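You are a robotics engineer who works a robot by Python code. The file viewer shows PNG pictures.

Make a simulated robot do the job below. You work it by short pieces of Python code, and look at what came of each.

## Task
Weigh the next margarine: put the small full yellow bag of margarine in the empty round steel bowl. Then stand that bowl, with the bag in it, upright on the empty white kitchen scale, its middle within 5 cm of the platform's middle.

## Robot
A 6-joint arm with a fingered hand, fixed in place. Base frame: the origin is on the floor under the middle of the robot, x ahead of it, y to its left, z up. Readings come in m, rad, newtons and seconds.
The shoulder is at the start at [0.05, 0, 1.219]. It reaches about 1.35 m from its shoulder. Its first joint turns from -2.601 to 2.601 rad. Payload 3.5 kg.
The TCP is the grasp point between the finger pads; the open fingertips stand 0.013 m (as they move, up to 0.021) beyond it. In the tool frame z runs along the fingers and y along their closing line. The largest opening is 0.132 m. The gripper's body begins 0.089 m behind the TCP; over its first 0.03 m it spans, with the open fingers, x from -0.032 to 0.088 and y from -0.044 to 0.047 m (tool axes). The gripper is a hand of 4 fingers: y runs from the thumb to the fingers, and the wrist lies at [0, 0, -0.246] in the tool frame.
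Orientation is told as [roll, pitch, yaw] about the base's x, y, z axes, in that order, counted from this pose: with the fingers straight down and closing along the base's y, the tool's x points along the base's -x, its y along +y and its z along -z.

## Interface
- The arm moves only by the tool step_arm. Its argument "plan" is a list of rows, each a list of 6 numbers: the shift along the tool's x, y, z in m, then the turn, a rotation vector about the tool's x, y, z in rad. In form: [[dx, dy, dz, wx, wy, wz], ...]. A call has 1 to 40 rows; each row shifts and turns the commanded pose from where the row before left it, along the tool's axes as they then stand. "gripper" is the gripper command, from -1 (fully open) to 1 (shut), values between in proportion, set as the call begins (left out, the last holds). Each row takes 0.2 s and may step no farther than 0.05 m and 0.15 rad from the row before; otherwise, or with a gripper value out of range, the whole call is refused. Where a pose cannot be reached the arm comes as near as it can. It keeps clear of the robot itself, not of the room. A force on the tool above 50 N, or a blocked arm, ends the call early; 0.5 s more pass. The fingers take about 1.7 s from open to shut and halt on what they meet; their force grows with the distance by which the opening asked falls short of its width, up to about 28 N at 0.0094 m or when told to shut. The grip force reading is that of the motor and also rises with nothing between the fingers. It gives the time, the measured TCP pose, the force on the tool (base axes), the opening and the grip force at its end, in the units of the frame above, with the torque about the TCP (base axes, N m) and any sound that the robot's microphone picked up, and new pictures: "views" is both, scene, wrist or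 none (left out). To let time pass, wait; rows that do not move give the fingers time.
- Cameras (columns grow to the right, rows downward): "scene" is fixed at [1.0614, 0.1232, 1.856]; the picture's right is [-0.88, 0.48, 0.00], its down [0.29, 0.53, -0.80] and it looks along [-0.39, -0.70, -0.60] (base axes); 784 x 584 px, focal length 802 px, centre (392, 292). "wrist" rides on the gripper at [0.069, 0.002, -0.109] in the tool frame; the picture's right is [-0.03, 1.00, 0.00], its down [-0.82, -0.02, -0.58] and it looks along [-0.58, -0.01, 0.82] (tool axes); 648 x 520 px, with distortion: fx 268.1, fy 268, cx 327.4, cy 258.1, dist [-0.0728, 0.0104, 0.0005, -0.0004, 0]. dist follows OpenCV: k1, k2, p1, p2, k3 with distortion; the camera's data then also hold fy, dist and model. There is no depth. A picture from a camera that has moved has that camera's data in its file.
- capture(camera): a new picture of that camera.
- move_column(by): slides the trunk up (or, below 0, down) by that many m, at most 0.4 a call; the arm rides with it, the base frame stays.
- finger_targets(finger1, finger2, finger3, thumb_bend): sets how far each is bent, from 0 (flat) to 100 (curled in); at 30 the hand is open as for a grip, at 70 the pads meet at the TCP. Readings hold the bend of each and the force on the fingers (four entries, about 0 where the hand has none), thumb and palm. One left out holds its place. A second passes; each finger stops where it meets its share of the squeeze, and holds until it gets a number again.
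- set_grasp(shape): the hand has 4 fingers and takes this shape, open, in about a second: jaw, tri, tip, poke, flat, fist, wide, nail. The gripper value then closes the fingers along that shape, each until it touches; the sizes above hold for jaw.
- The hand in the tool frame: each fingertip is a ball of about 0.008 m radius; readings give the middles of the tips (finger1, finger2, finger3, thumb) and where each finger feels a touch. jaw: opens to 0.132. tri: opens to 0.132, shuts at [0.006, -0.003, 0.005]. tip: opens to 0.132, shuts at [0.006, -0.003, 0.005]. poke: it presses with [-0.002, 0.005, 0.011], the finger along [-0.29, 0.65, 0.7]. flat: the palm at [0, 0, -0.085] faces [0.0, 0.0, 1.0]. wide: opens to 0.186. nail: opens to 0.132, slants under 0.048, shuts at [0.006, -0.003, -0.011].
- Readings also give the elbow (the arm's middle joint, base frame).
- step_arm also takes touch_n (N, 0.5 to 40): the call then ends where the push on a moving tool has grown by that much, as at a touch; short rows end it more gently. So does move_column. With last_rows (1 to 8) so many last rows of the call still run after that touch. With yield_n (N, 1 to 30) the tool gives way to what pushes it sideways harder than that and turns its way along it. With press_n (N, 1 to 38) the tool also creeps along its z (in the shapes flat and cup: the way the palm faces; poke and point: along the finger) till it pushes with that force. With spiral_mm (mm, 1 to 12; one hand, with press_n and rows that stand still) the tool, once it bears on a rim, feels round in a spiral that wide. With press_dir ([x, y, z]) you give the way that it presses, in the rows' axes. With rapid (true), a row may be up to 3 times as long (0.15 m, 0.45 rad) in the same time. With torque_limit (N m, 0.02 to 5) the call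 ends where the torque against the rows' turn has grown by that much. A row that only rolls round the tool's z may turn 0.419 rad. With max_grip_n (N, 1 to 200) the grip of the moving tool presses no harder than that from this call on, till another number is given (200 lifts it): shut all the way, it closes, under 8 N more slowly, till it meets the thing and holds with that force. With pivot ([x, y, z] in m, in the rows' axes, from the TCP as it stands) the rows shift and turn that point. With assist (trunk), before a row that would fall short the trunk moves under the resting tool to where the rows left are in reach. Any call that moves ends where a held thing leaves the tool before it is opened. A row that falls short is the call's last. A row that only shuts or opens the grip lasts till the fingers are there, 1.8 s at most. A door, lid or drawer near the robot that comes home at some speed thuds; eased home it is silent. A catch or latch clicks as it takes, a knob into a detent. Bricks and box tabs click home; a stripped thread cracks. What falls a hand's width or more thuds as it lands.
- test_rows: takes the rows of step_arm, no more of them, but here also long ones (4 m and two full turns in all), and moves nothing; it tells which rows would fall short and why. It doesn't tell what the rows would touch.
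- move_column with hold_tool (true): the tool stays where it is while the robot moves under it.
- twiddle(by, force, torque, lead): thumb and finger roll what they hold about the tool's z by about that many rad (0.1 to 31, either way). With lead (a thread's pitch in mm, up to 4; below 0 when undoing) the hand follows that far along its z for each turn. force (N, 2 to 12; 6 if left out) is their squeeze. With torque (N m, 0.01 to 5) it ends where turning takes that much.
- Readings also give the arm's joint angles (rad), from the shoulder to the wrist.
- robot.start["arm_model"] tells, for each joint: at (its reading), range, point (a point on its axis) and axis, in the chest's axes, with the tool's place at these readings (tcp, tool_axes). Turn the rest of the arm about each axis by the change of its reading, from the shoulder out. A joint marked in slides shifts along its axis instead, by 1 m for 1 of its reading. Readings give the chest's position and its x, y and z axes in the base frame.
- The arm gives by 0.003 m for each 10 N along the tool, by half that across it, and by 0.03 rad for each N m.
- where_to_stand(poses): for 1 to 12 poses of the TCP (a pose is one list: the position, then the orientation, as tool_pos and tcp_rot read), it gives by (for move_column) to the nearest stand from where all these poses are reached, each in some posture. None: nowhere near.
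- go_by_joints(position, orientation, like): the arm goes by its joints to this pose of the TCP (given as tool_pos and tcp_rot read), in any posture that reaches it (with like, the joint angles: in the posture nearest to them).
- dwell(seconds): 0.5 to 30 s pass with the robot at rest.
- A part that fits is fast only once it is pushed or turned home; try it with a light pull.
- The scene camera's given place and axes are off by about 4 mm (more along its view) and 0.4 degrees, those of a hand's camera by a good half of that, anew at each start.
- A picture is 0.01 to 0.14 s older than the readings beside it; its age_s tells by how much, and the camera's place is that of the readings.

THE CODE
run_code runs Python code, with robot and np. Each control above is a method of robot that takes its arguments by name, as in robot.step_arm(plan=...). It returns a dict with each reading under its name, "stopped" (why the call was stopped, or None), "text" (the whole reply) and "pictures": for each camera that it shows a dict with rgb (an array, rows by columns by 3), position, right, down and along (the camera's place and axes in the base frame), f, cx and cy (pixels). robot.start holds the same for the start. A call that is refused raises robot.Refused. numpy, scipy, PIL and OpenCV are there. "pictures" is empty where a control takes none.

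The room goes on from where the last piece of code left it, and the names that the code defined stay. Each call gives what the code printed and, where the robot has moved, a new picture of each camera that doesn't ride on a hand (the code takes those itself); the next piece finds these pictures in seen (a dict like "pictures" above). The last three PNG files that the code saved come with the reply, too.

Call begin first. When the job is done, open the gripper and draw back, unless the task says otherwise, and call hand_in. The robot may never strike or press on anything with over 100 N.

Request:
begin()

```text
The code runs in /workdir/runs/start0.
t: 0.0
tool_pos: [0.9657, -0.0232, 0.9716]
tcp_rot: [0.0, 0.0, 0.001]
wrist_force: [0.5, -0.3, 0.6]
moment: [0.02, 0.01, -0.01]
finger_gap: 0.1318
finger_force: 0.0
shape: jaw
bend: [30.0, 30.0, 30.0, 30.0]
finger forces: [0.0, 0.0, 0.0, 0.0, 0.1, 0.0]
fingertips: [[0.0186, 0.074, 0.0058], [-0.0178, 0.0739, 0.0054], [-0.0181, -0.0738, 0.0046], [0.018, -0.074, 0.005]]
joint angles: [0.026, 0.0, 0.201, 0.234, 0.0, -1.571, -1.597]
elbow: [0.8652, -0.0216, 1.2158]
trunk travel left (down, up): [-0.884, 0.086]
chest position: [-0.0, -0.0005, 1.2185]
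chest axes: [[1.0, 0.0, 0.0], [0.0, 1.0, 0.0], [0.0, 0.0, 1.0]]
at 0 s; pictures: scene
```

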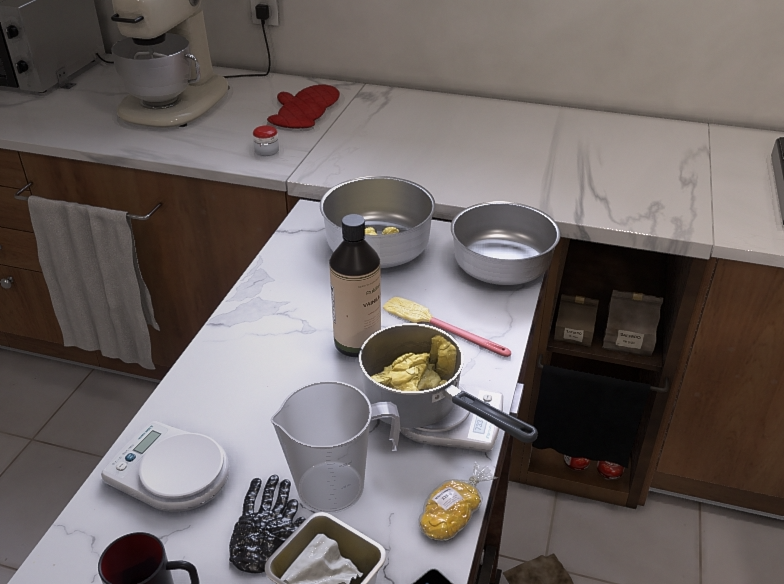

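```python
import numpy as np
from PIL import Image
s=robot.start
for k,v in s.items():
    if k!='pictures': print(k,v)
for k,v in s['pictures'].items():
    print(k,{a:b for a,b in v.items() if a!='rgb'})
r=robot.capture(camera='wrist')
print(r['text'])
w=r['pictures']['wrist']
print({a:b for a,b in w.items() if a!='rgb'})
Image.fromarray(w['rgb']).resize((1296,1040),Image.LANCZOS).save('w0.png')
Image.fromarray(s['pictures']['scene']['rgb']).resize((1568,1168),Image.LANCZOS).save('s0.png')
```

```text
stopped None
text t: 0.0
tool_pos: [0.9657, -0.0232, 0.9716]
tcp_rot: [0.0, 0.0, 0.001]
wrist_force: [0.5, -0.3, 0.6]
moment: [0.02, 0.01, -0.01]
finger_gap: 0.1318
finger_force: 0.0
shape: jaw
bend: [30.0, 30.0, 30.0, 30.0]
finger forces: [0.0, 0.0, 0.0, 0.0, 0.1, 0.0]
fingertips: [[0.0186, 0.074, 0.0058], [-0.0178, 0.0739, 0.0054], [-0.0181, -0.0738, 0.0046], [0.018, -0.074, 0.005]]
joint angles: [0.026, 0.0, 0.201, 0.234, 0.0, -1.571, -1.597]
elbow: [0.8652, -0.0216, 1.2158]
trunk travel left (down, up): [-0.884, 0.086]
chest position: [-0.0, -0.0005, 1.2185]
chest axes: [[1.0, 0.0, 0.0], [0.0, 1.0, 0.0], [0.0, 0.0, 1.0]]
t 0.0
tool_pos [0.9657, -0.0232, 0.9716]
tcp_rot [0.0, 0.0, 0.001]
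wrist_force [0.5, -0.3, 0.6]
moment [0.02, 0.01, -0.01]
finger_gap 0.1318
finger_force 0.0
shape jaw
bend [30.0, 30.0, 30.0, 30.0]
finger forces [0.0, 0.0, 0.0, 0.0, 0.1, 0.0]
fingertips [[0.0186, 0.074, 0.0058], [-0.0178, 0.0739, 0.0054], [-0.0181, -0.0738, 0.0046], [0.018, -0.074, 0.005]]
joint angles [0.026, 0.0, 0.201, 0.234, 0.0, -1.571, -1.597]
elbow [0.8652, -0.0216, 1.2158]
trunk travel left (down, up) [-0.884, 0.086]
chest position [-0.0, -0.0005, 1.2185]
chest axes [[1.0, 0.0, 0.0], [0.0, 1.0, 0.0], [0.0, 0.0, 1.0]]
arm_model {'at': [0.02548, 0.0, 0.20124, 0.23405, 0.0, -1.5708, -1.59628], 'range': [[-2.56563, 2.56563], [0.0, 0.0], [0.0, 0.31416], [0.0, 0.31416], [-2.86234, 2.86234], [-2.00713, 2.00713], [-3.00197, 3.00197]], 'point': [[0.05, 0.0, -0.11], [0.05, 0.0, 0.0], [0.6111, -0.0143, 0.0], [0.865, -0.0208, 0.0], [0.865, -0.0208, 0.0], [0.965, -0.0234, 0.0], [0.965, -0.0234, -0.065]], 'axis': [[0.0, 0.0, -1.0], [0.0, 0.0, 0.0], [0.9997, -0.0255, 0.0], [0.9997, -0.0255, 0.0], [0.9997, -0.0255, 0.0], [-0.0255, -0.9997, 0.0], [-0.0001, 0.0, -1.0]], 'slides': [False, False, True, True, False, False, False], 'tcp': [0.965, -0.0234, -0.2464], 'tool_axes': [[-1.0, 0.0001, 0.0001], [0.0001, 1.0, 0.0], [-0.0001, 0.0, -1.0]]}
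scene {'position': array([1.0614, 0.1232, 1.856 ]), 'right': array([-0.875 ,  0.4841,  0.    ]), 'down': array([ 0.2905,  0.525 , -0.8   ]), 'along': array([-0.3873, -0.7   , -0.6   ]), 'f': 802.3, 'cx': 392.0, 'cy': 292.0, 'age_s': 0.055}
wrist {'position': array([ 0.8959, -0.0205,  1.083 ]), 'right': array([2.620e-02, 9.997e-01, 4.000e-04]), 'down': array([ 0.8162, -0.0216,  0.5774]), 'along': array([ 0.5772, -0.0148, -0.8165]), 'f': 268.1, 'cx': 327.4, 'cy': 258.1, 'fy': 268.0, 'dist': array([-0.0728,  0.0104,  0.0005, -0.0004,  0.    ]), 'model': 'radial', 'age_s': 0.028}
taken
{'position': array([ 0.8959, -0.0205,  1.083 ]), 'right': array([2.620e-02, 9.997e-01, 4.000e-04]), 'down': array([ 0.8162, -0.0216,  0.5774]), 'along': array([ 0.5772, -0.0148, -0.8165]), 'f': 268.1, 'cx': 327.4, 'cy': 258.1, 'fy': 268.0, 'dist': array([-0.0728,  0.0104,  0.0005, -0.0004,  0.    ]), 'model': 'radial', 'age_s': 0.028}
at 0 s; pictures: w0.png, s0.png
```

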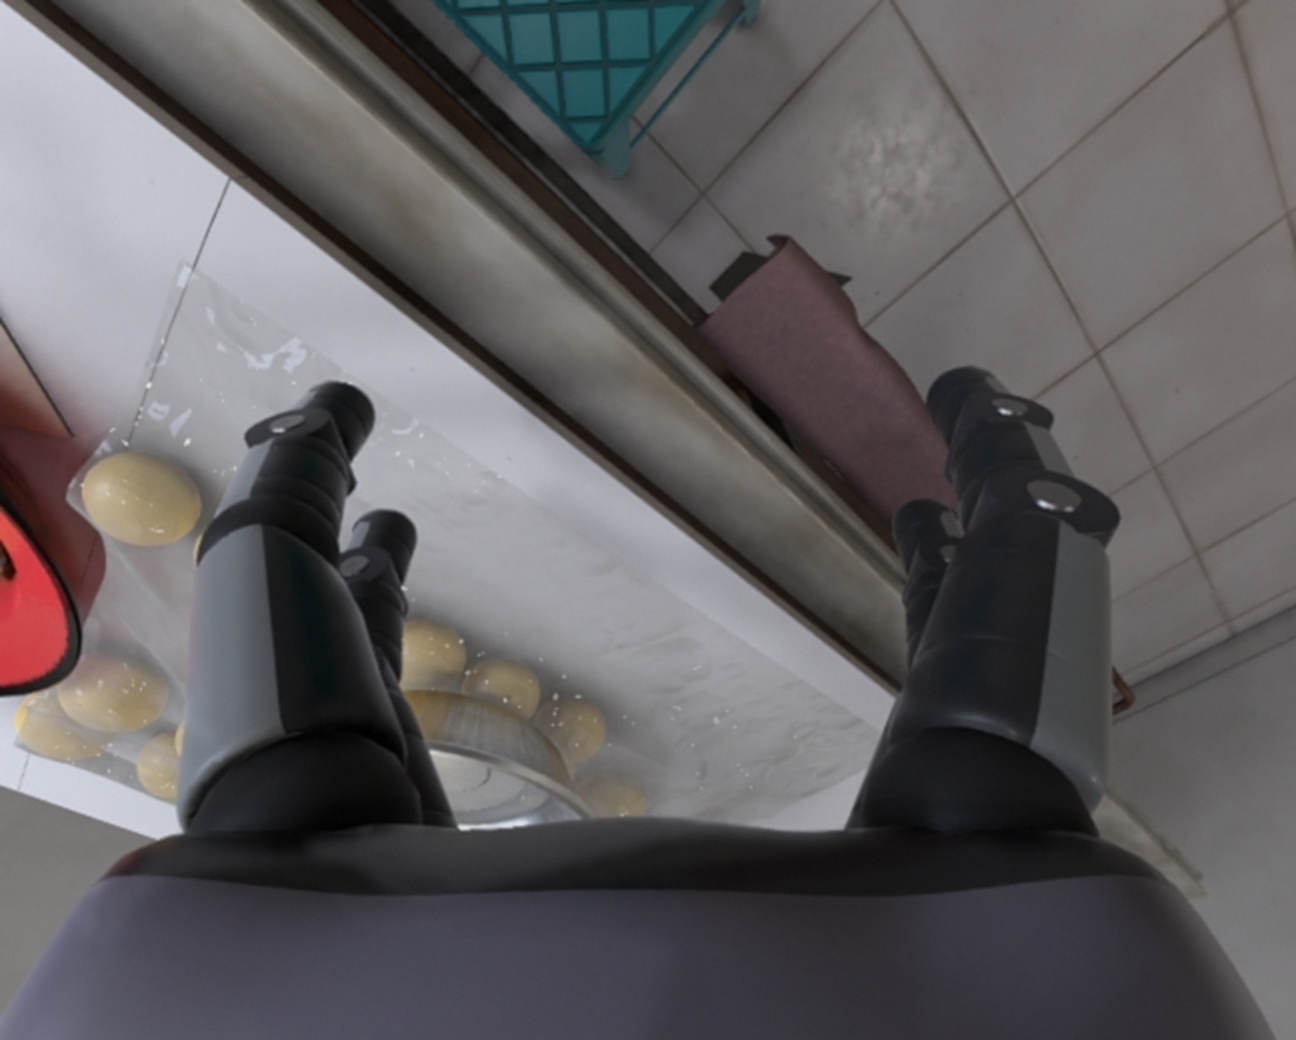

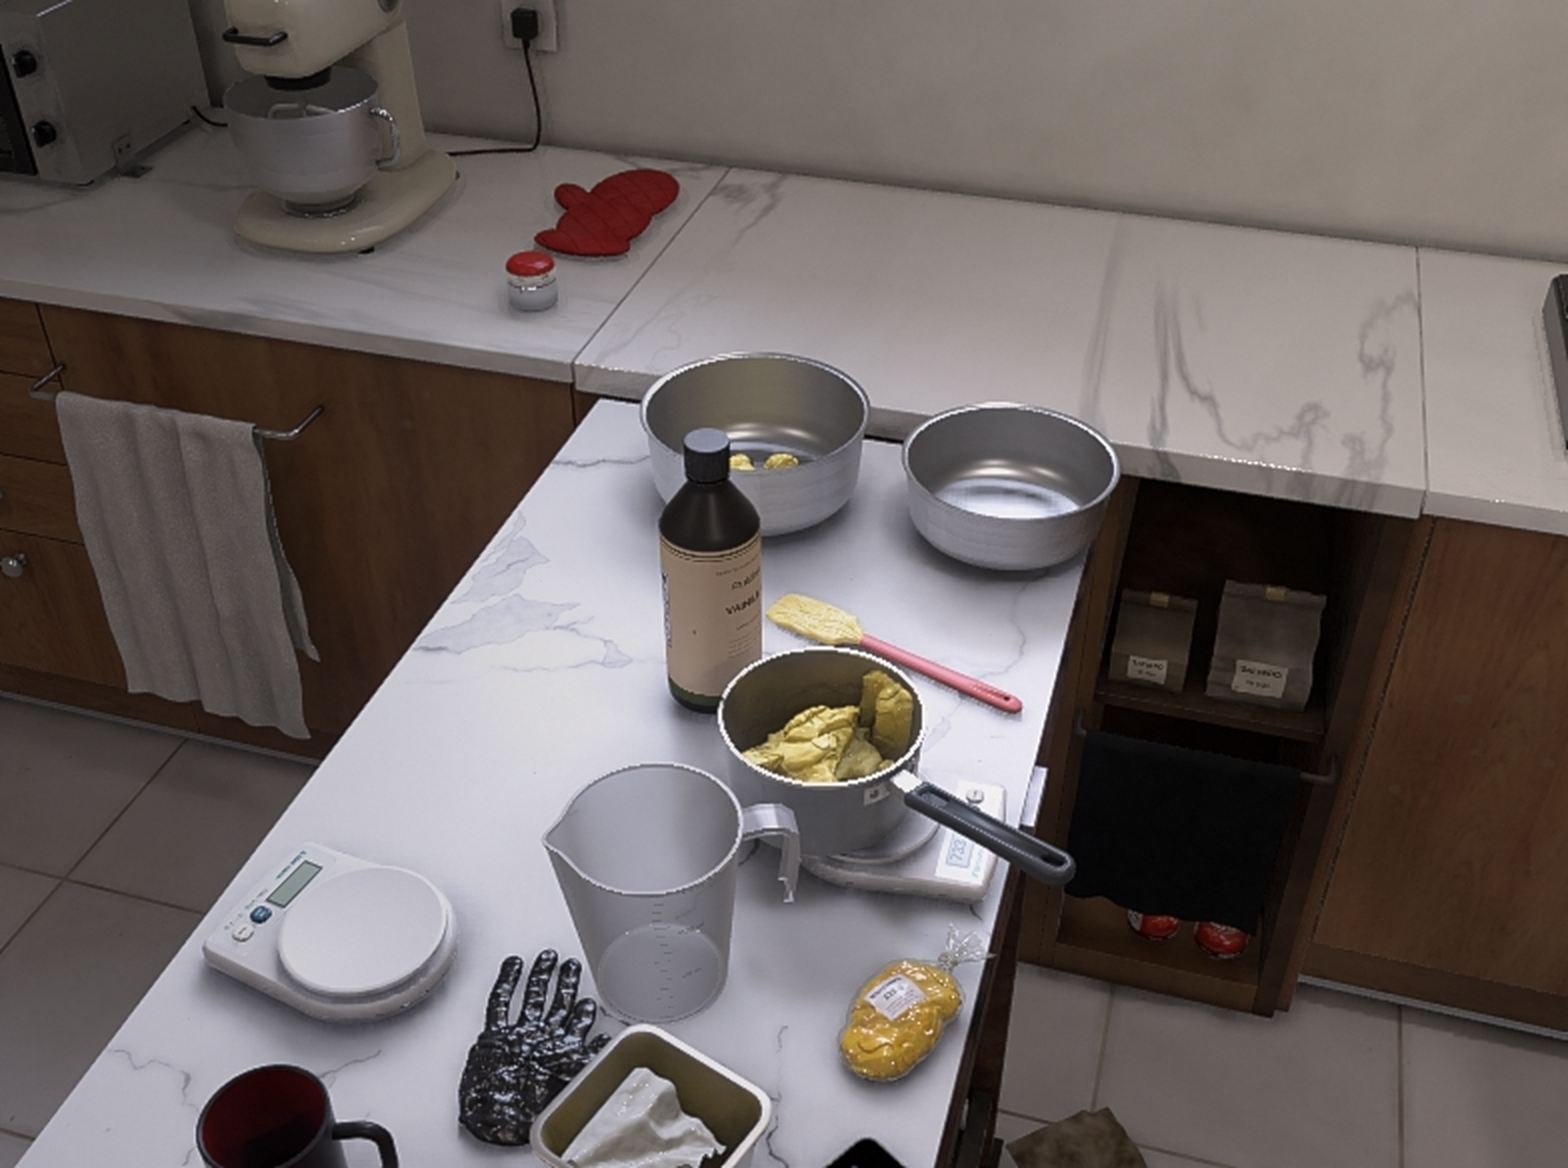

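```python
import cv2, time
from scipy.spatial.transform import Rotation as Rot
R0=np.diag([-1.,1.,-1.])
def rpy2R(rpy): return Rot.from_euler('xyz',rpy).as_matrix()@R0
def R2rpy(R): return Rot.from_matrix(R@R0.T).as_euler('xyz')
last=dict(robot.start)
def upd(r):
    global last
    if 'tool_pos' in r: last=r
    return r
def pose(): return np.array(last['tool_pos'],float), rpy2R(last['tcp_rot'])
def brief(r):
    for k in ['t','stopped','tool_pos','tcp_rot','wrist_force','moment','finger_gap','finger_force','bend','finger forces','joint angles','trunk travel left (down, up)']:
        if k in r: print(k,r[k],end=' | ')
    print()
    for l in r['text'].split('\n'):
        if ':' not in l or 'sound' in l or 'touch' in l: print('   >>',l)
def rows_to(wps,p0=None,Rs=None,step=0.03,astep=0.1):
    p,R=pose()
    if p0 is not None: p=np.array(p0,float)
    if Rs is not None: R=Rs
    rows=[]
    for (p1,R1) in wps:
        p1=np.array(p1,float)
        rv=Rot.from_matrix(R.T@R1).as_rotvec()
        n=int(max(1,np.ceil(np.linalg.norm(p1-p)/step),np.ceil(np.linalg.norm(rv)/astep)))
        d=(p1-p)/n
        for i in range(n):
            rows.append(list(R.T@d)+list(rv/n))
            R=R@Rot.from_rotvec(rv/n).as_matrix()
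        p=p1
    return [[float(x) for x in r] for r in rows]
def move(wps,step=0.03,astep=0.1,quiet=False,**kw):
    rows=rows_to(wps,step=step,astep=astep)
    for i in range(0,len(rows),40):
        r=upd(robot.step_arm(plan=rows[i:i+40],**kw))
        if r['stopped']: break
    if not quiet: brief(r)
    return r
def ray(cam,u,v):
    if 'dist' in cam:
        K=np.array([[cam['f'],0,cam['cx']],[0,cam['fy'],cam['cy']],[0,0,1]])
        x,y=cv2.undistortPointsIter(np.array([[[u,v]]],float),K,np.array(cam['dist']),None,None,(3,100,1e-9))[0,0]
    else: x,y=(u-cam['cx'])/cam['f'],(v-cam['cy'])/cam['f']
    d=np.array(cam['along'])+x*np.array(cam['right'])+y*np.array(cam['down'])
    return np.array(cam['position']),d/np.linalg.norm(d)
def onz(cam,u,v,z):
    o,d=ray(cam,u,v); return o+d*(z-o[2])/d[2]
def proj(cam,P):
    P=np.atleast_2d(P)-np.array(cam['position'])
    Z=P@np.array(cam['along']); x=P@np.array(cam['right'])/Z; y=P@np.array(cam['down'])/Z
    if 'dist' in cam:
        k1,k2,p1,p2,k3=cam['dist']; r2=x*x+y*y; g=1+k1*r2+k2*r2*r2+k3*r2**3
        x,y=x*g+2*p1*x*y+p2*(r2+2*x*x), y*g+p1*(r2+2*y*y)+2*p2*x*y
    return np.stack([cam['cx']+cam['f']*x,cam['cy']+cam.get('fy',cam['f'])*y],1)
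def tri(obs):
    A=np.zeros((3,3));b=np.zeros(3);rs=[ray(*o) for o in obs]
    for o,d in rs:
        M=np.eye(3)-np.outer(d,d);A+=M;b+=M@o
    P=np.linalg.solve(A,b)
    return P,[float(np.linalg.norm(np.cross(P-o,d))) for o,d in rs]
W={}
def wcap(name,scale=2):
    w=robot.capture(camera='wrist')['pictures']['wrist'];W[name]=w
    Image.fromarray(w['rgb']).resize((648*scale,520*scale),Image.LANCZOS).save(name+'.png');return w
def crop(cam,box,scale,name):
    im=Image.fromarray(cam['rgb']).crop(box);im.resize((im.width*scale,im.height*scale),Image.LANCZOS).save(name)
S0=robot.start['pictures']['scene'];W['w0']=w
np.set_printoptions(precision=4,suppress=True)
SH=np.array([0.05,0,0])
def polar(r,az,z): return np.array([0.05+r*np.cos(az),r*np.sin(az),z])
brief(upd(robot.move_column(by=0.08)))
p,R=pose()
move([([0.62,-0.02,p[2]],R)])
wcap('w1')
```

```text
t 1.5 | stopped None | tool_pos [0.9648, -0.0225, 1.0528] | tcp_rot [0.0, 0.0, 0.001] | wrist_force [0.7, -0.1, 0.0] | moment [-0.04, -0.01, 0.01] | finger_gap 0.1318 | finger_force 0.1 | bend [30.0, 30.0, 30.0, 30.0] | finger forces [0.1, 0.0, 0.1, 0.0, 0.1, 0.1] | joint angles [0.026, 0.0, 0.201, 0.234, 0.0, -1.571, -1.597] | trunk travel left (down, up) [-0.964, 0.006] | 
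t 4.5 | stopped None | tool_pos [0.6204, -0.0226, 1.0533] | tcp_rot [0.0, 0.0, 0.001] | wrist_force [0.3, -0.3, 0.0] | moment [-0.02, -0.04, -0.02] | finger_gap 0.1318 | finger_force 0.1 | bend [30.0, 30.0, 30.0, 30.0] | finger forces [0.1, 0.0, 0.0, 0.1, 0.0, 0.1] | joint angles [0.037, 0.0, 0.03, 0.059, 0.0, -1.571, -1.607] | trunk travel left (down, up) [-0.964, 0.006] |
at 5 s; pictures: scene, w1.png
```

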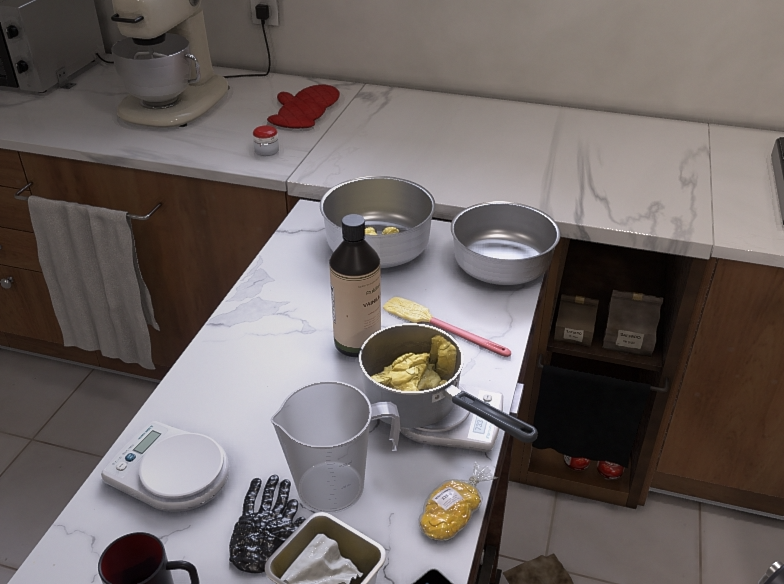

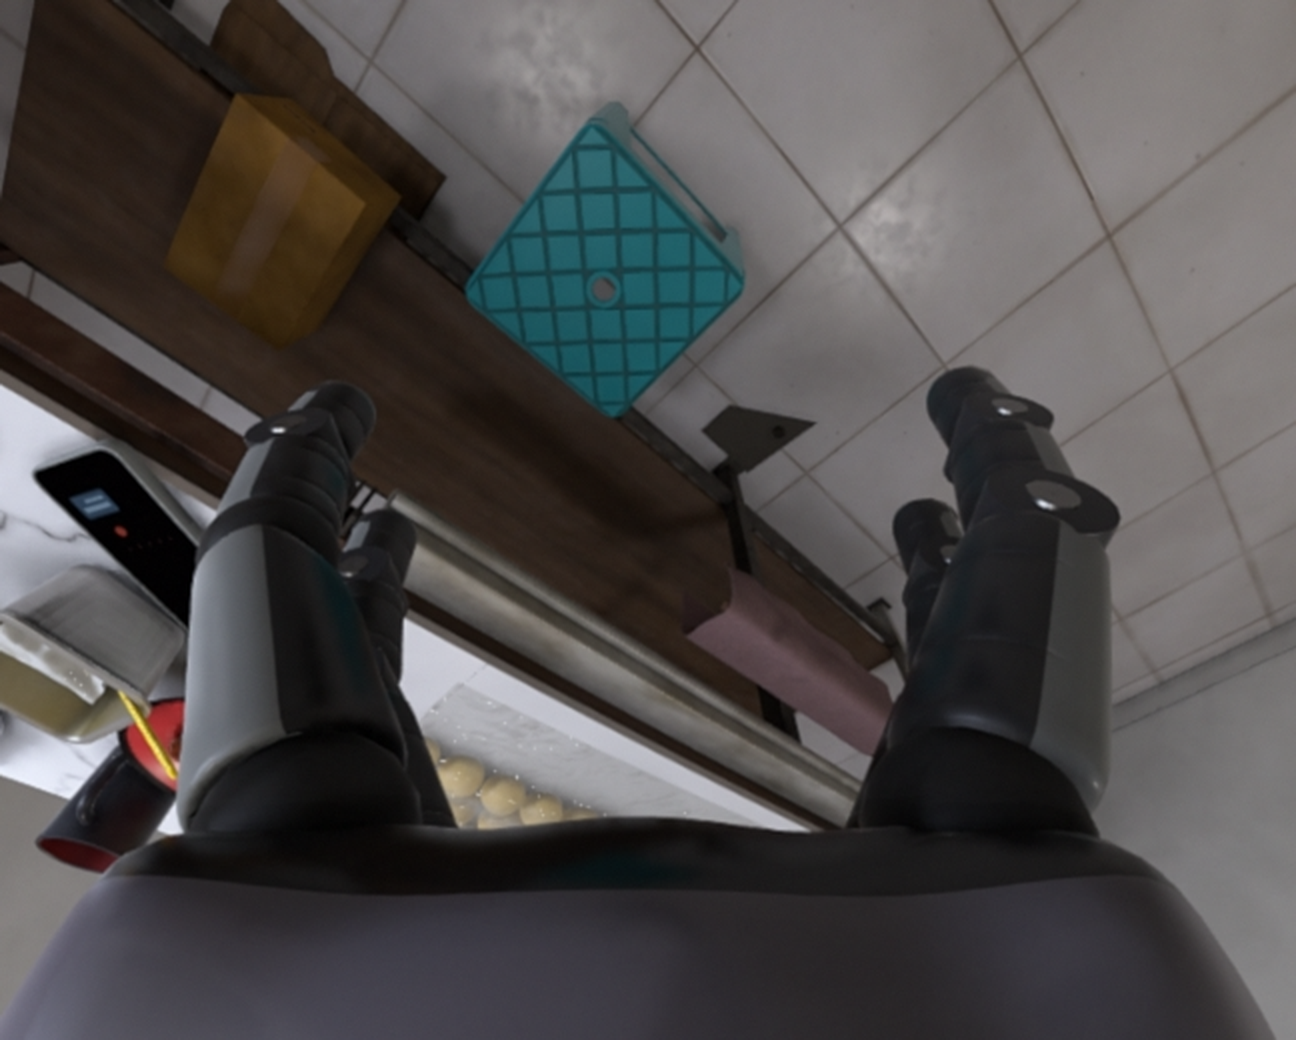

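```python
def Rt(az,tilt=0,roll=0,side=0):
    return Rot.from_euler('z',az).as_matrix()@Rot.from_euler('x',side).as_matrix()@Rot.from_euler('y',-tilt).as_matrix()@R0@Rot.from_euler('z',roll).as_matrix()
def wp(az,rw,zw,tilt=0,roll=0,side=0):
    R=Rt(az,tilt,roll,side); return (polar(rw,az,zw)+0.246*R[:,2],R)
d=np.radians
move([wp(d(-a),0.53,1.299,d(t)) for a,t in [(10,5),(20,10),(30,20),(38,25),(45,30)]])
wcap('w2')
```

```text
t 8.4 | stopped None | tool_pos [0.5119, -0.4595, 1.0854] | tcp_rot [0.001, -0.52, -0.785] | wrist_force [1.2, 0.6, -0.3] | moment [0.01, 0.04, 0.04] | finger_gap 0.1318 | finger_force 0.1 | bend [30.0, 30.0, 30.0, 30.0] | finger forces [0.1, 0.0, 0.0, 0.1, 0.0, 0.0] | joint angles [0.782, 0.0, 0.012, 0.038, -0.002, -1.051, -1.569] | trunk travel left (down, up) [-0.964, 0.006] |
at 8 s; pictures: scene, w2.png
```

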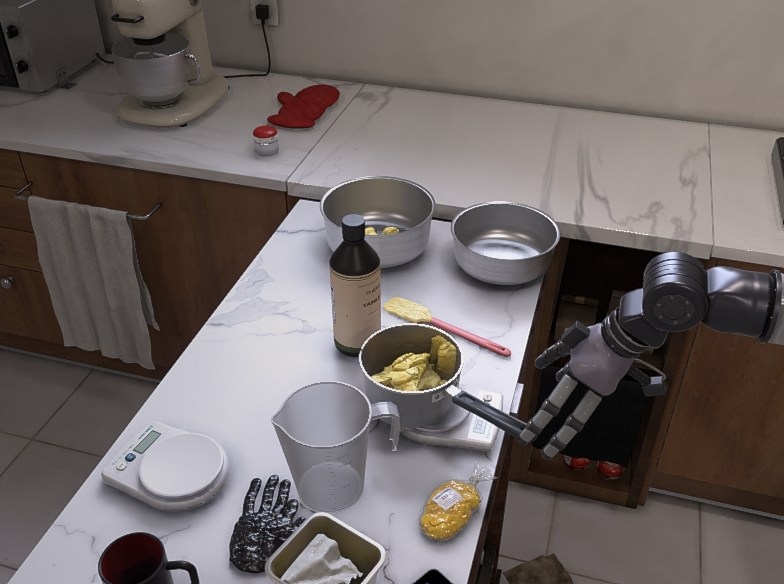

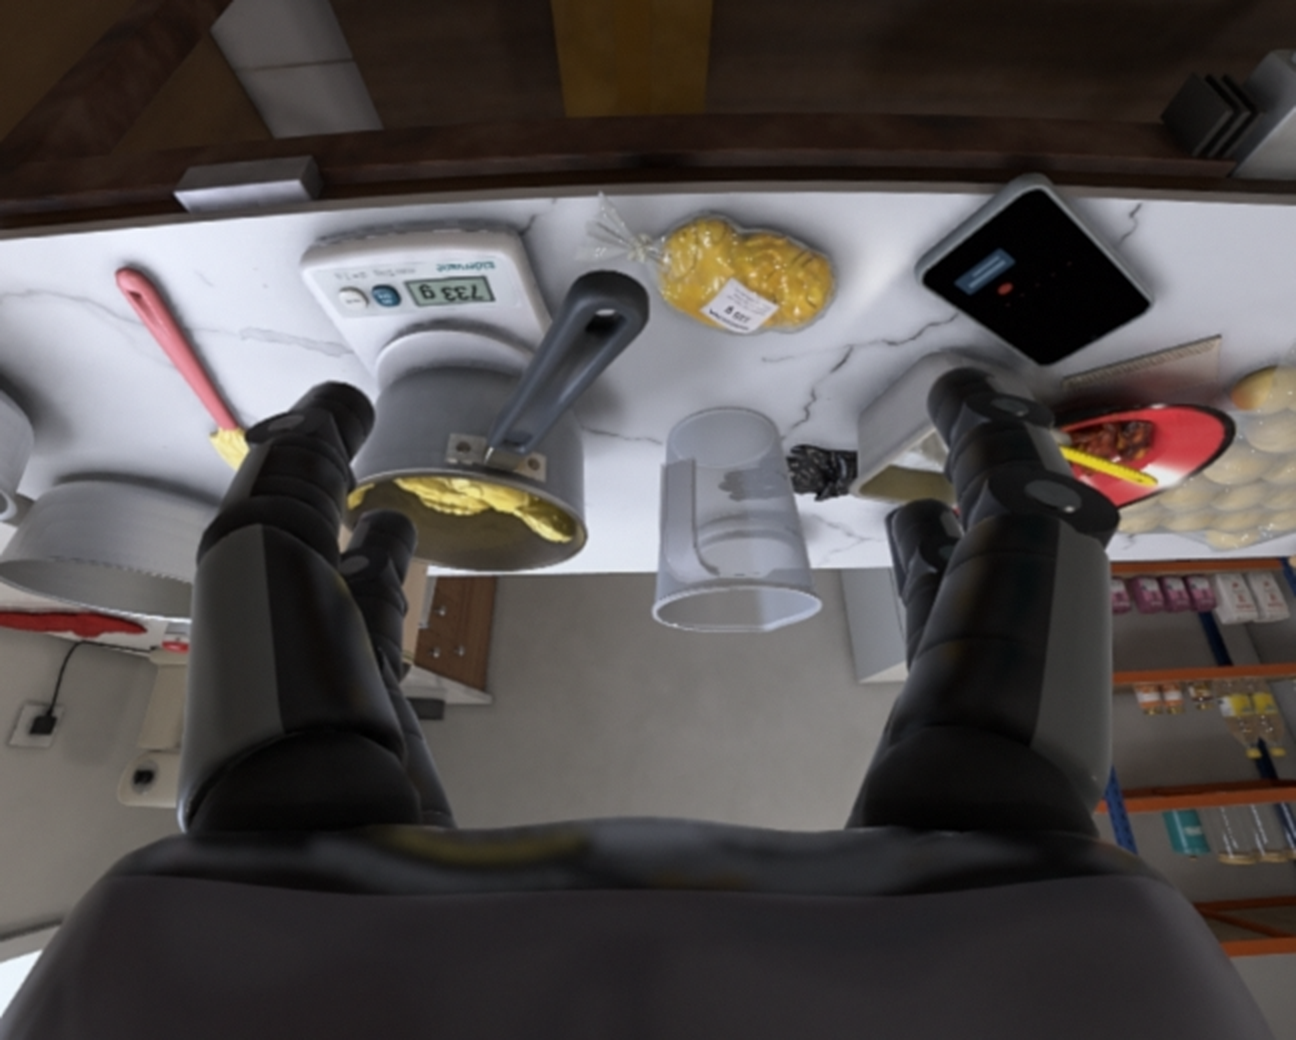

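```python
w=W['w2']
for n,a,b in [('label',(895/2,998/2),(741/2,305/2)),('spat end',(1017/2,706/2),(126/2,274/2)),('blk scale corner',(866/2,1140/2),(921/2,272/2)),('handle end',(1068/2,872/2),(612/2,280/2)),('knot',(948/2,962/2),(645/2,248/2)),('jug base',(662/2,972/2),(722/2,440/2)),('jug top',(650/2,828/2),(733/2,605/2)),('pan top',(822/2,716/2),(465/2,520/2)),('btn',(975/2,797/2),(353/2,298/2))]:
    print(n,*tri([(S0,*a),(w,*b)]))
crop(S0,(400,440,520,560),8,'c1.png')
crop(w,(270,80,440,190),6,'c2.png')
```

```text
label [ 0.624  -0.5011  0.9105] [0.0013384624858380487, 0.0013384624858381942]
spat end [ 0.3533 -0.7256  0.9023] [0.002208686608593394, 0.0022086866085933394]
blk scale corner [ 0.6964 -0.4218  0.8894] [0.0012135758370525392, 0.0012135758370523577]
handle end [ 0.5049 -0.4684  1.0123] [0.00117508597186614, 0.0011750859718662541]
knot [ 0.5653 -0.5181  0.8984] [0.0012089081626842294, 0.0012089081626842915]
jug base [ 0.7551 -0.6227  0.8864] [0.000529423345212982, 0.0005294233452129016]
jug top [ 0.7553 -0.6255  1.0364] [0.0011515747179160901, 0.0011515747179159821]
pan top [ 0.5683 -0.7058  0.9968] [0.0030769226153323534, 0.003076922615332545]
btn [ 0.459  -0.6387  0.9171] [0.0003531078171873576, 0.0003531078171874782]
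at 8 s; pictures: c1.png, c2.png
```

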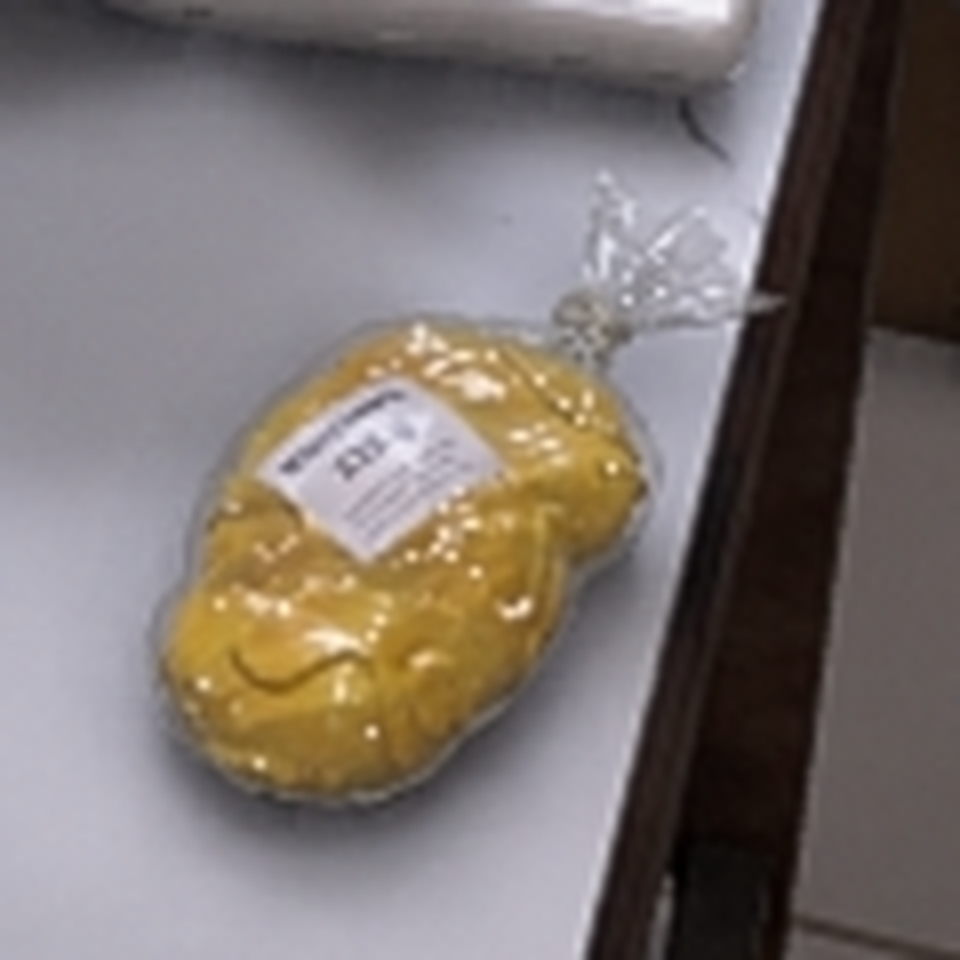

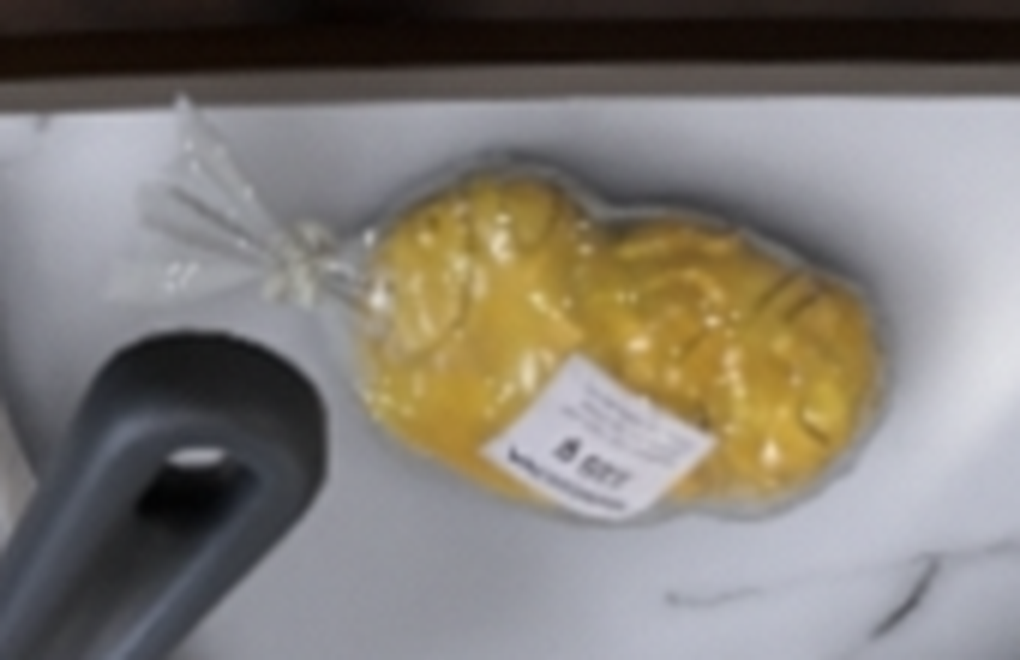

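```python
def pol(P): return 'r=%.3f az=%.1f'%(np.hypot(P[0]-.05,P[1]),np.degrees(np.arctan2(P[1],P[0]-.05)))
for n,u,v,z in [('bag',450,510,.895),('scale plat',181.5,464,.915),('bowl rim c',505.5,230,.96),('big bowl rim c',377,207,.98),('bottle base',357,340,.878),('mug',133,560,.98),('edge1',545,285,.878),('edge2',470,584,.878),('corner',300,200,.878),('far edge',10,584,.878),('tub',327,550,.95),('pan',411,358,.997),('jug',325,414,1.036)]:
    P=onz(S0,u,v,z);print(n,P,pol(P))
for z in [1.08,1.1,1.12,1.14]: print(onz(S0,353.5,220,z))
move([wp(d(-a),0.53,1.302,d(t)) for a,t in [(45,38),(55,38),(65,38),(72,38)]])
wcap('w3')
```

```text
bag [ 0.6245 -0.4909  0.895 ] r=0.756 az=-40.5
scale plat [ 0.945  -0.7482  0.915 ] r=1.167 az=-39.9
bowl rim c [ 0.1731 -0.9957  0.96  ] r=1.003 az=-83.0
big bowl rim c [ 0.3784 -1.1769  0.98  ] r=1.222 az=-74.4
bottle base [ 0.5606 -0.918   0.878 ] r=1.050 az=-60.9
mug [ 1.0535 -0.5646  0.98  ] r=1.151 az=-29.4
edge1 [ 0.1433 -0.8865  0.878 ] r=0.891 az=-84.0
edge2 [ 0.659  -0.3837  0.878 ] r=0.720 az=-32.2
corner [ 0.4451 -1.4464  0.878 ] r=1.499 az=-74.7
far edge [ 1.2096 -0.6883  0.878 ] r=1.348 az=-30.7
tub [ 0.8257 -0.4796  0.95  ] r=0.912 az=-31.7
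pan [ 0.5658 -0.7094  0.997 ] r=0.877 az=-54.0
jug [ 0.7545 -0.6274  1.036 ] r=0.943 az=-41.7
[ 0.5158 -1.0085  1.08  ]
[ 0.5299 -0.9794  1.1   ]
[ 0.5439 -0.9502  1.12  ]
[ 0.558 -0.921  1.14 ]
t 9.2 | stopped None | tool_pos [0.5239, -0.489, 1.1049] | tcp_rot [-0.003, -0.676, -0.8] | wrist_force [1.0, 0.3, -0.1] | moment [0.05, 0.01, 0.0] | finger_gap 0.1318 | finger_force 0.1 | bend [30.0, 30.0, 30.0, 30.0] | finger forces [0.0, 0.0, 0.1, 0.0, 0.0, 0.0] | joint angles [0.798, 0.0, 0.01, 0.037, -0.005, -0.895, -1.567] | trunk travel left (down, up) [-0.964, 0.006] |
at 9 s; pictures: scene, w3.png
```

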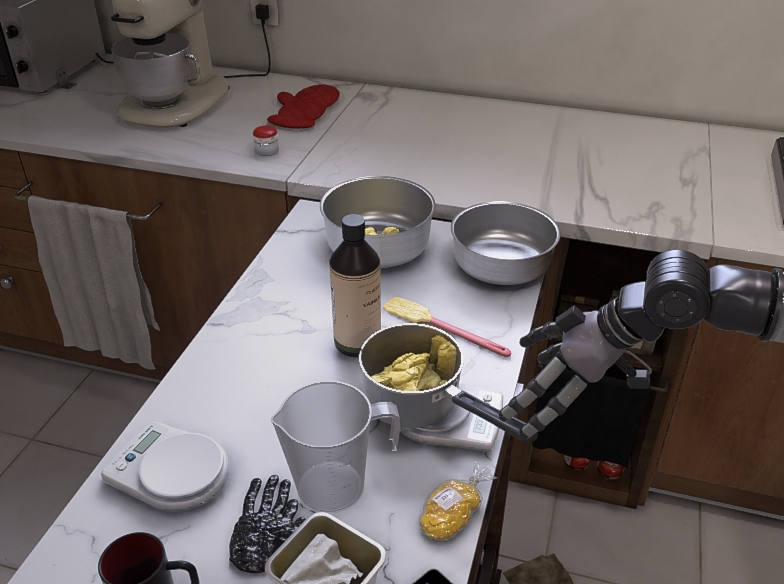

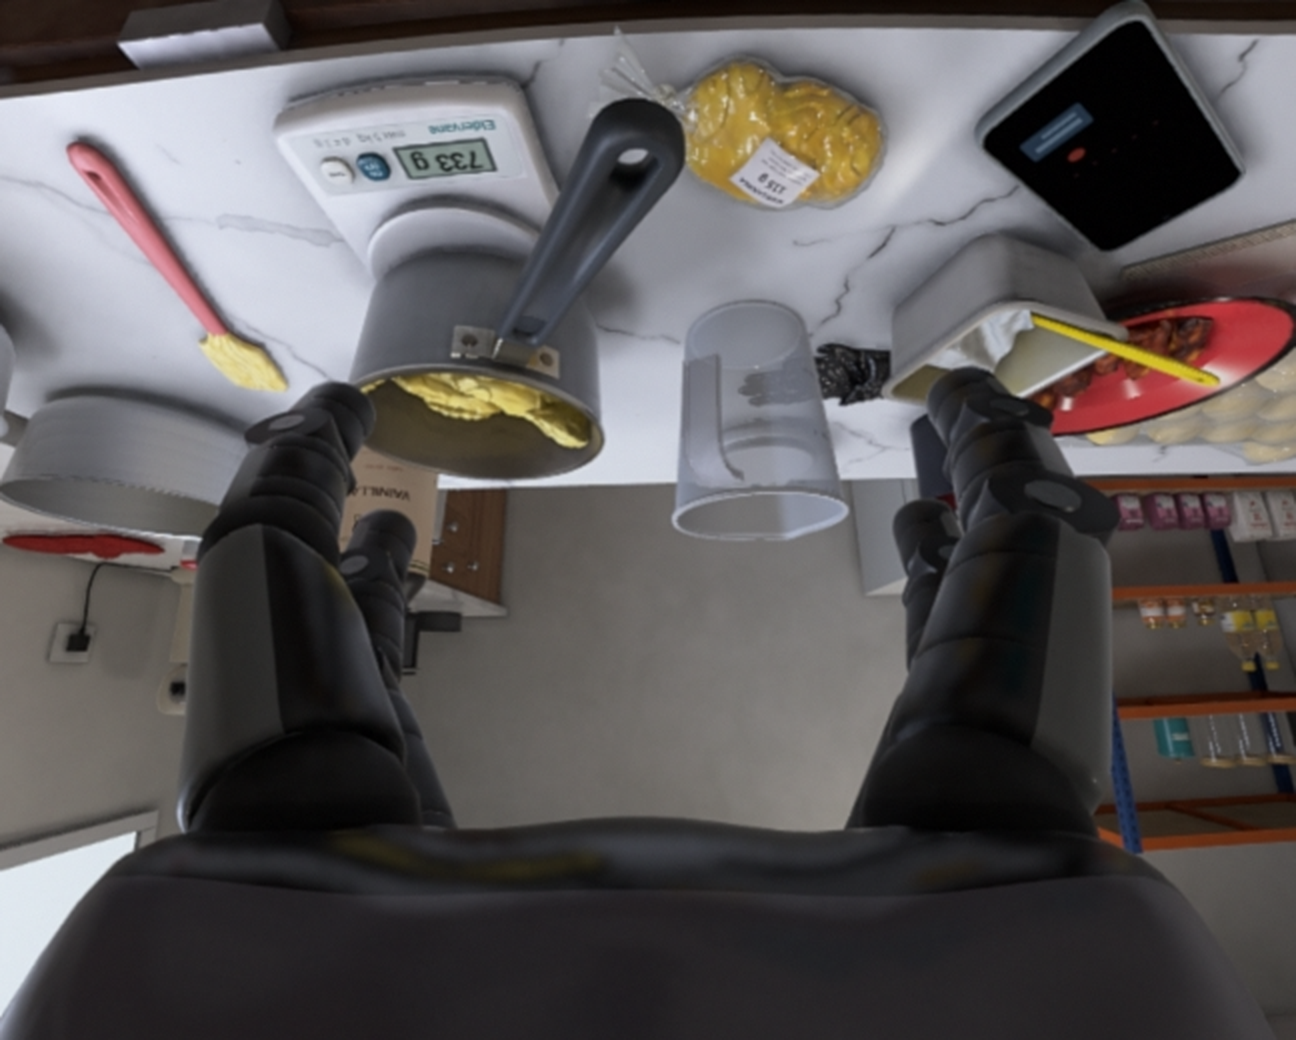

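```python
print(last['text']); print(last.keys())
rows=rows_to([wp(d(-a),0.53,1.302,d(t)) for a,t in [(55,38),(65,38),(72,38)]])
print(robot.test_rows(plan=rows)['text'])
rows=rows_to([wp(d(-a),0.53,1.298,d(t)) for a,t in [(55,38),(65,38),(72,38)]])
print(robot.test_rows(plan=rows)['text'])
```

```text
t: 9.2
tool_pos: [0.5239, -0.489, 1.1049]
tcp_rot: [-0.003, -0.676, -0.8]
wrist_force: [1.0, 0.3, -0.1]
moment: [0.05, 0.01, 0.0]
finger_gap: 0.1318
finger_force: 0.1
shape: jaw
bend: [30.0, 30.0, 30.0, 30.0]
finger forces: [0.0, 0.0, 0.1, 0.0, 0.0, 0.0]
fingertips: [[0.0186, 0.074, 0.0058], [-0.0178, 0.0739, 0.0054], [-0.0181, -0.0738, 0.0046], [0.018, -0.074, 0.005]]
joint angles: [0.798, 0.0, 0.01, 0.037, -0.005, -0.895, -1.567]
elbow: [0.3496, -0.3052, 1.2999]
out of reach, approached as far as the arm can: row 3 (row 3: joint 2 at its end (1 is at the shoulder); short by 0.02 m and 0.035 rad)
joints allow a turn about the tool's z of: [4.538, -1.396]
trunk travel left (down, up): [-0.964, 0.006]
chest position: [0.0006, -0.0011, 1.2977]
chest axes: [[1.0, 0.0, 0.0001], [0.0, 1.0, 0.0], [-0.0001, 0.0, 1.0]]
dict_keys(['stopped', 'text', 't', 'tool_pos', 'tcp_rot', 'wrist_force', 'moment', 'finger_gap', 'finger_force', 'shape', 'bend', 'finger forces', 'fingertips', 'joint angles', 'elbow', 'out of reach, approached as far as the arm can', "joints allow a turn about the tool's z of", 'trunk travel left (down, up)', 'chest position', 'chest axes', 'pictures'])
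would fall short: row 3 (row 3: joint 2 at its end (1 is at the shoulder); short by 0.01 m and 0.017 rad; no clear posture reaches the last pose from here; with assist the robot looks for a place from which the rows are in reach)
fingertips at the last pose, as now bent (base frame): [[0.327, -0.614, 1.093], [0.336, -0.642, 1.115], [0.195, -0.687, 1.116], [0.186, -0.66, 1.094]]
every row is in reach
fingertips at the last pose, as now bent (base frame): [[0.327, -0.614, 1.09], [0.336, -0.642, 1.112], [0.195, -0.687, 1.112], [0.186, -0.66, 1.09]]
at 9 s; pictures: scene
```

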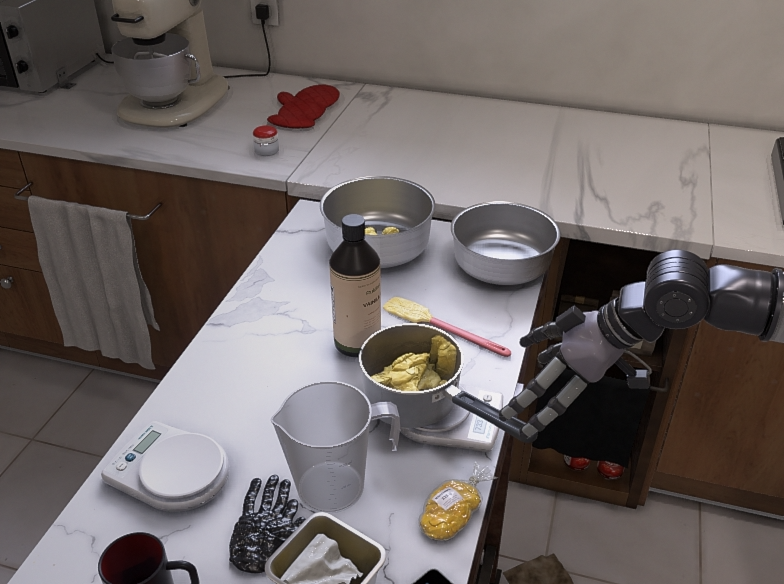

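```python
def brief(r):
    for k in ['t','stopped','tool_pos','tcp_rot','wrist_force','moment','finger_gap','finger_force','bend','finger forces','joint angles','trunk travel left (down, up)']:
        if k in r: print(k,r[k],end=' | ')
    print()
    std=['t','tool_pos','tcp_rot','wrist_force','moment','finger_gap','finger_force','shape','bend','finger forces','fingertips','joint angles','elbow','trunk travel left (down, up)','chest position','chest axes']
    for l in r['text'].split('\n'):
        if l.split(':')[0] not in std: print('   >>',l)
for zw in [1.305,1.301,1.30,1.29,1.27,1.2,1.1]:
    rows=rows_to([wp(d(-46),0.53,zw,d(38))],step=0.01)
    print(zw,len(rows),robot.test_rows(plan=rows)['text'].split('\n')[0])
```

```text
1.305 1 would fall short: row 1 (row 1: joint 2 at its end (1 is at the shoulder); short by 0.006 m and 0.017 rad; no clear posture reaches the last pose from here; it does with the tool turned by [-0.14, 0.157, -0.157] rad about the base axes; with assist the robot looks for a place from which the rows are in reach)
1.301 1 every row is in reach
1.3 1 every row is in reach
1.29 1 would fall short: row 1 (row 1: joint 2 at its end (1 is at the shoulder); short by 0.008 m and 0.0 rad; no clear posture reaches the last pose from here; with assist the robot looks for a place from which the rows are in reach)
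1.27 3 would fall short: row 1, 2, 3 (row 1: joint 2 at its end (1 is at the shoulder); short by 0.009 m and 0.0 rad; no clear posture reaches the last pose from here; it does with the tool turned by [0.07, 0.471, -0.227] rad about the base axes; with assist the robot looks for a place from which the rows are in reach)
1.2 10 would fall short: row 1, 2, 3, 4, 5, 6, 7, 8, 9, 10 (row 1: joint 2 at its end (1 is at the shoulder); short by 0.01 m and 0.0 rad; no clear posture reaches the last pose from here; with assist the robot looks for a place from which the rows are in reach)
1.1 20 would fall short: row 1, 2, 3, 4, 5, 6, 7, 8, 9, 10, 11, 12, 13, 14, 15, 16, 17, 18, 19, 20 (row 1: joint 2 at its end (1 is at the shoulder); short by 0.01 m and 0.0 rad; no clear posture reaches the last pose from here; with assist the robot looks for a place from which the rows are in reach)
at 9 s; pictures: scene
```

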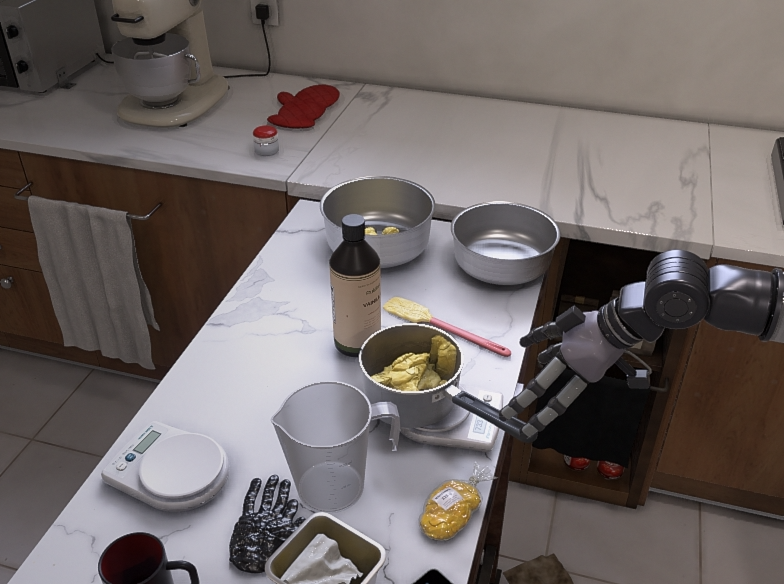

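```python
from scipy.spatial.transform import Slerp
L=0.2464
def Rz(a): return Rot.from_euler('z',a).as_matrix()
def wstate():
    p,R=pose(); wc=p-L*R[:,2]
    return np.arctan2(wc[1],wc[0]-.05),np.hypot(wc[0]-.05,wc[1]),wc[2],R
def wpath(tg,step=0.03,astep=0.1):
    az,rw,zw,R=wstate(); out=[]
    for (az1,rw1,R1) in tg:
        A=Rz(-az)@R;B=Rz(-az1)@R1
        sl=Slerp([0,1],Rot.from_matrix([A,B]))
        def f(s):
            a=az+(az1-az)*s;Rr=Rz(a)@sl(s).as_matrix();return polar(rw+(rw1-rw)*s,a,zw)+L*Rr[:,2],Rr
        ps=[f(s) for s in np.linspace(0,1,21)]
        ln=max(np.linalg.norm(ps[i+1][0]-ps[i][0]) for i in range(20))*20
        an=max(Rot.from_matrix(ps[i][1].T@ps[i+1][1]).magnitude() for i in range(20))*20
        n=int(max(1,np.ceil(ln/step),np.ceil(an/astep)))
        out+=[f((i+1)/n) for i in range(n)]
        az,rw,R=az1,rw1,R1
    return out
def wmove(tg,step=0.03,astep=0.1,quiet=False,test=False,**kw):
    rows=rows_to(wpath(tg,step,astep),step=0.049,astep=0.149)
    if test:
        print(len(rows),robot.test_rows(plan=rows[:40])['text']);return
    for i in range(0,len(rows),40):
        r=upd(robot.step_arm(plan=rows[i:i+40],**kw))
        if r['stopped'] or 'out of reach' in r['text']: break
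    if not quiet: brief(r)
    return r
def T(az,rw,tilt=0,roll=0,side=0): return (d(az),rw,Rt(d(az),d(tilt),d(roll),d(side)))
def Tp(p,R):
    wc=np.array(p,float)-L*R[:,2]; return (np.arctan2(wc[1],wc[0]-.05),np.hypot(wc[0]-.05,wc[1]),R)
def col(by,**kw):
    r=upd(robot.move_column(by=float(by),**kw));brief(r);return r
wmove([T(-70,0.53,38),T(-80,0.62,25)])
wcap('w4')
wmove([T(-82,0.80,12)])
wcap('w5')
```

```text
t 12.7 | stopped None | tool_pos [0.175, -0.713, 1.0747] | tcp_rot [-0.001, -0.428, -1.392] | wrist_force [0.2, 0.1, 0.2] | moment [-0.02, -0.02, -0.01] | finger_gap 0.1318 | finger_force 0.2 | bend [30.0, 30.0, 30.0, 30.0] | finger forces [0.1, 0.1, 0.1, 0.0, 0.0, 0.1] | joint angles [1.396, 0.0, 0.059, 0.082, 0.0, -1.143, -1.574] | trunk travel left (down, up) [-0.964, 0.006] | 
   >> joints allow a turn about the tool's z of: [4.538, -1.396]
t 14.1 | stopped None | tool_pos [0.168, -0.8413, 1.0585] | tcp_rot [0.001, -0.212, -1.438] | wrist_force [-0.2, -0.3, 0.1] | moment [0.02, -0.02, -0.01] | finger_gap 0.1318 | finger_force 0.0 | bend [30.0, 30.0, 30.0, 30.0] | finger forces [0.0, 0.0, 0.1, 0.1, 0.1, 0.0] | joint angles [1.431, 0.0, 0.148, 0.171, 0.0, -1.36, -1.564] | trunk travel left (down, up) [-0.964, 0.006] | 
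   >> joints allow a turn about the tool's z of: [4.538, -1.396]
at 14 s; pictures: scene, w4.png, w5.png
```

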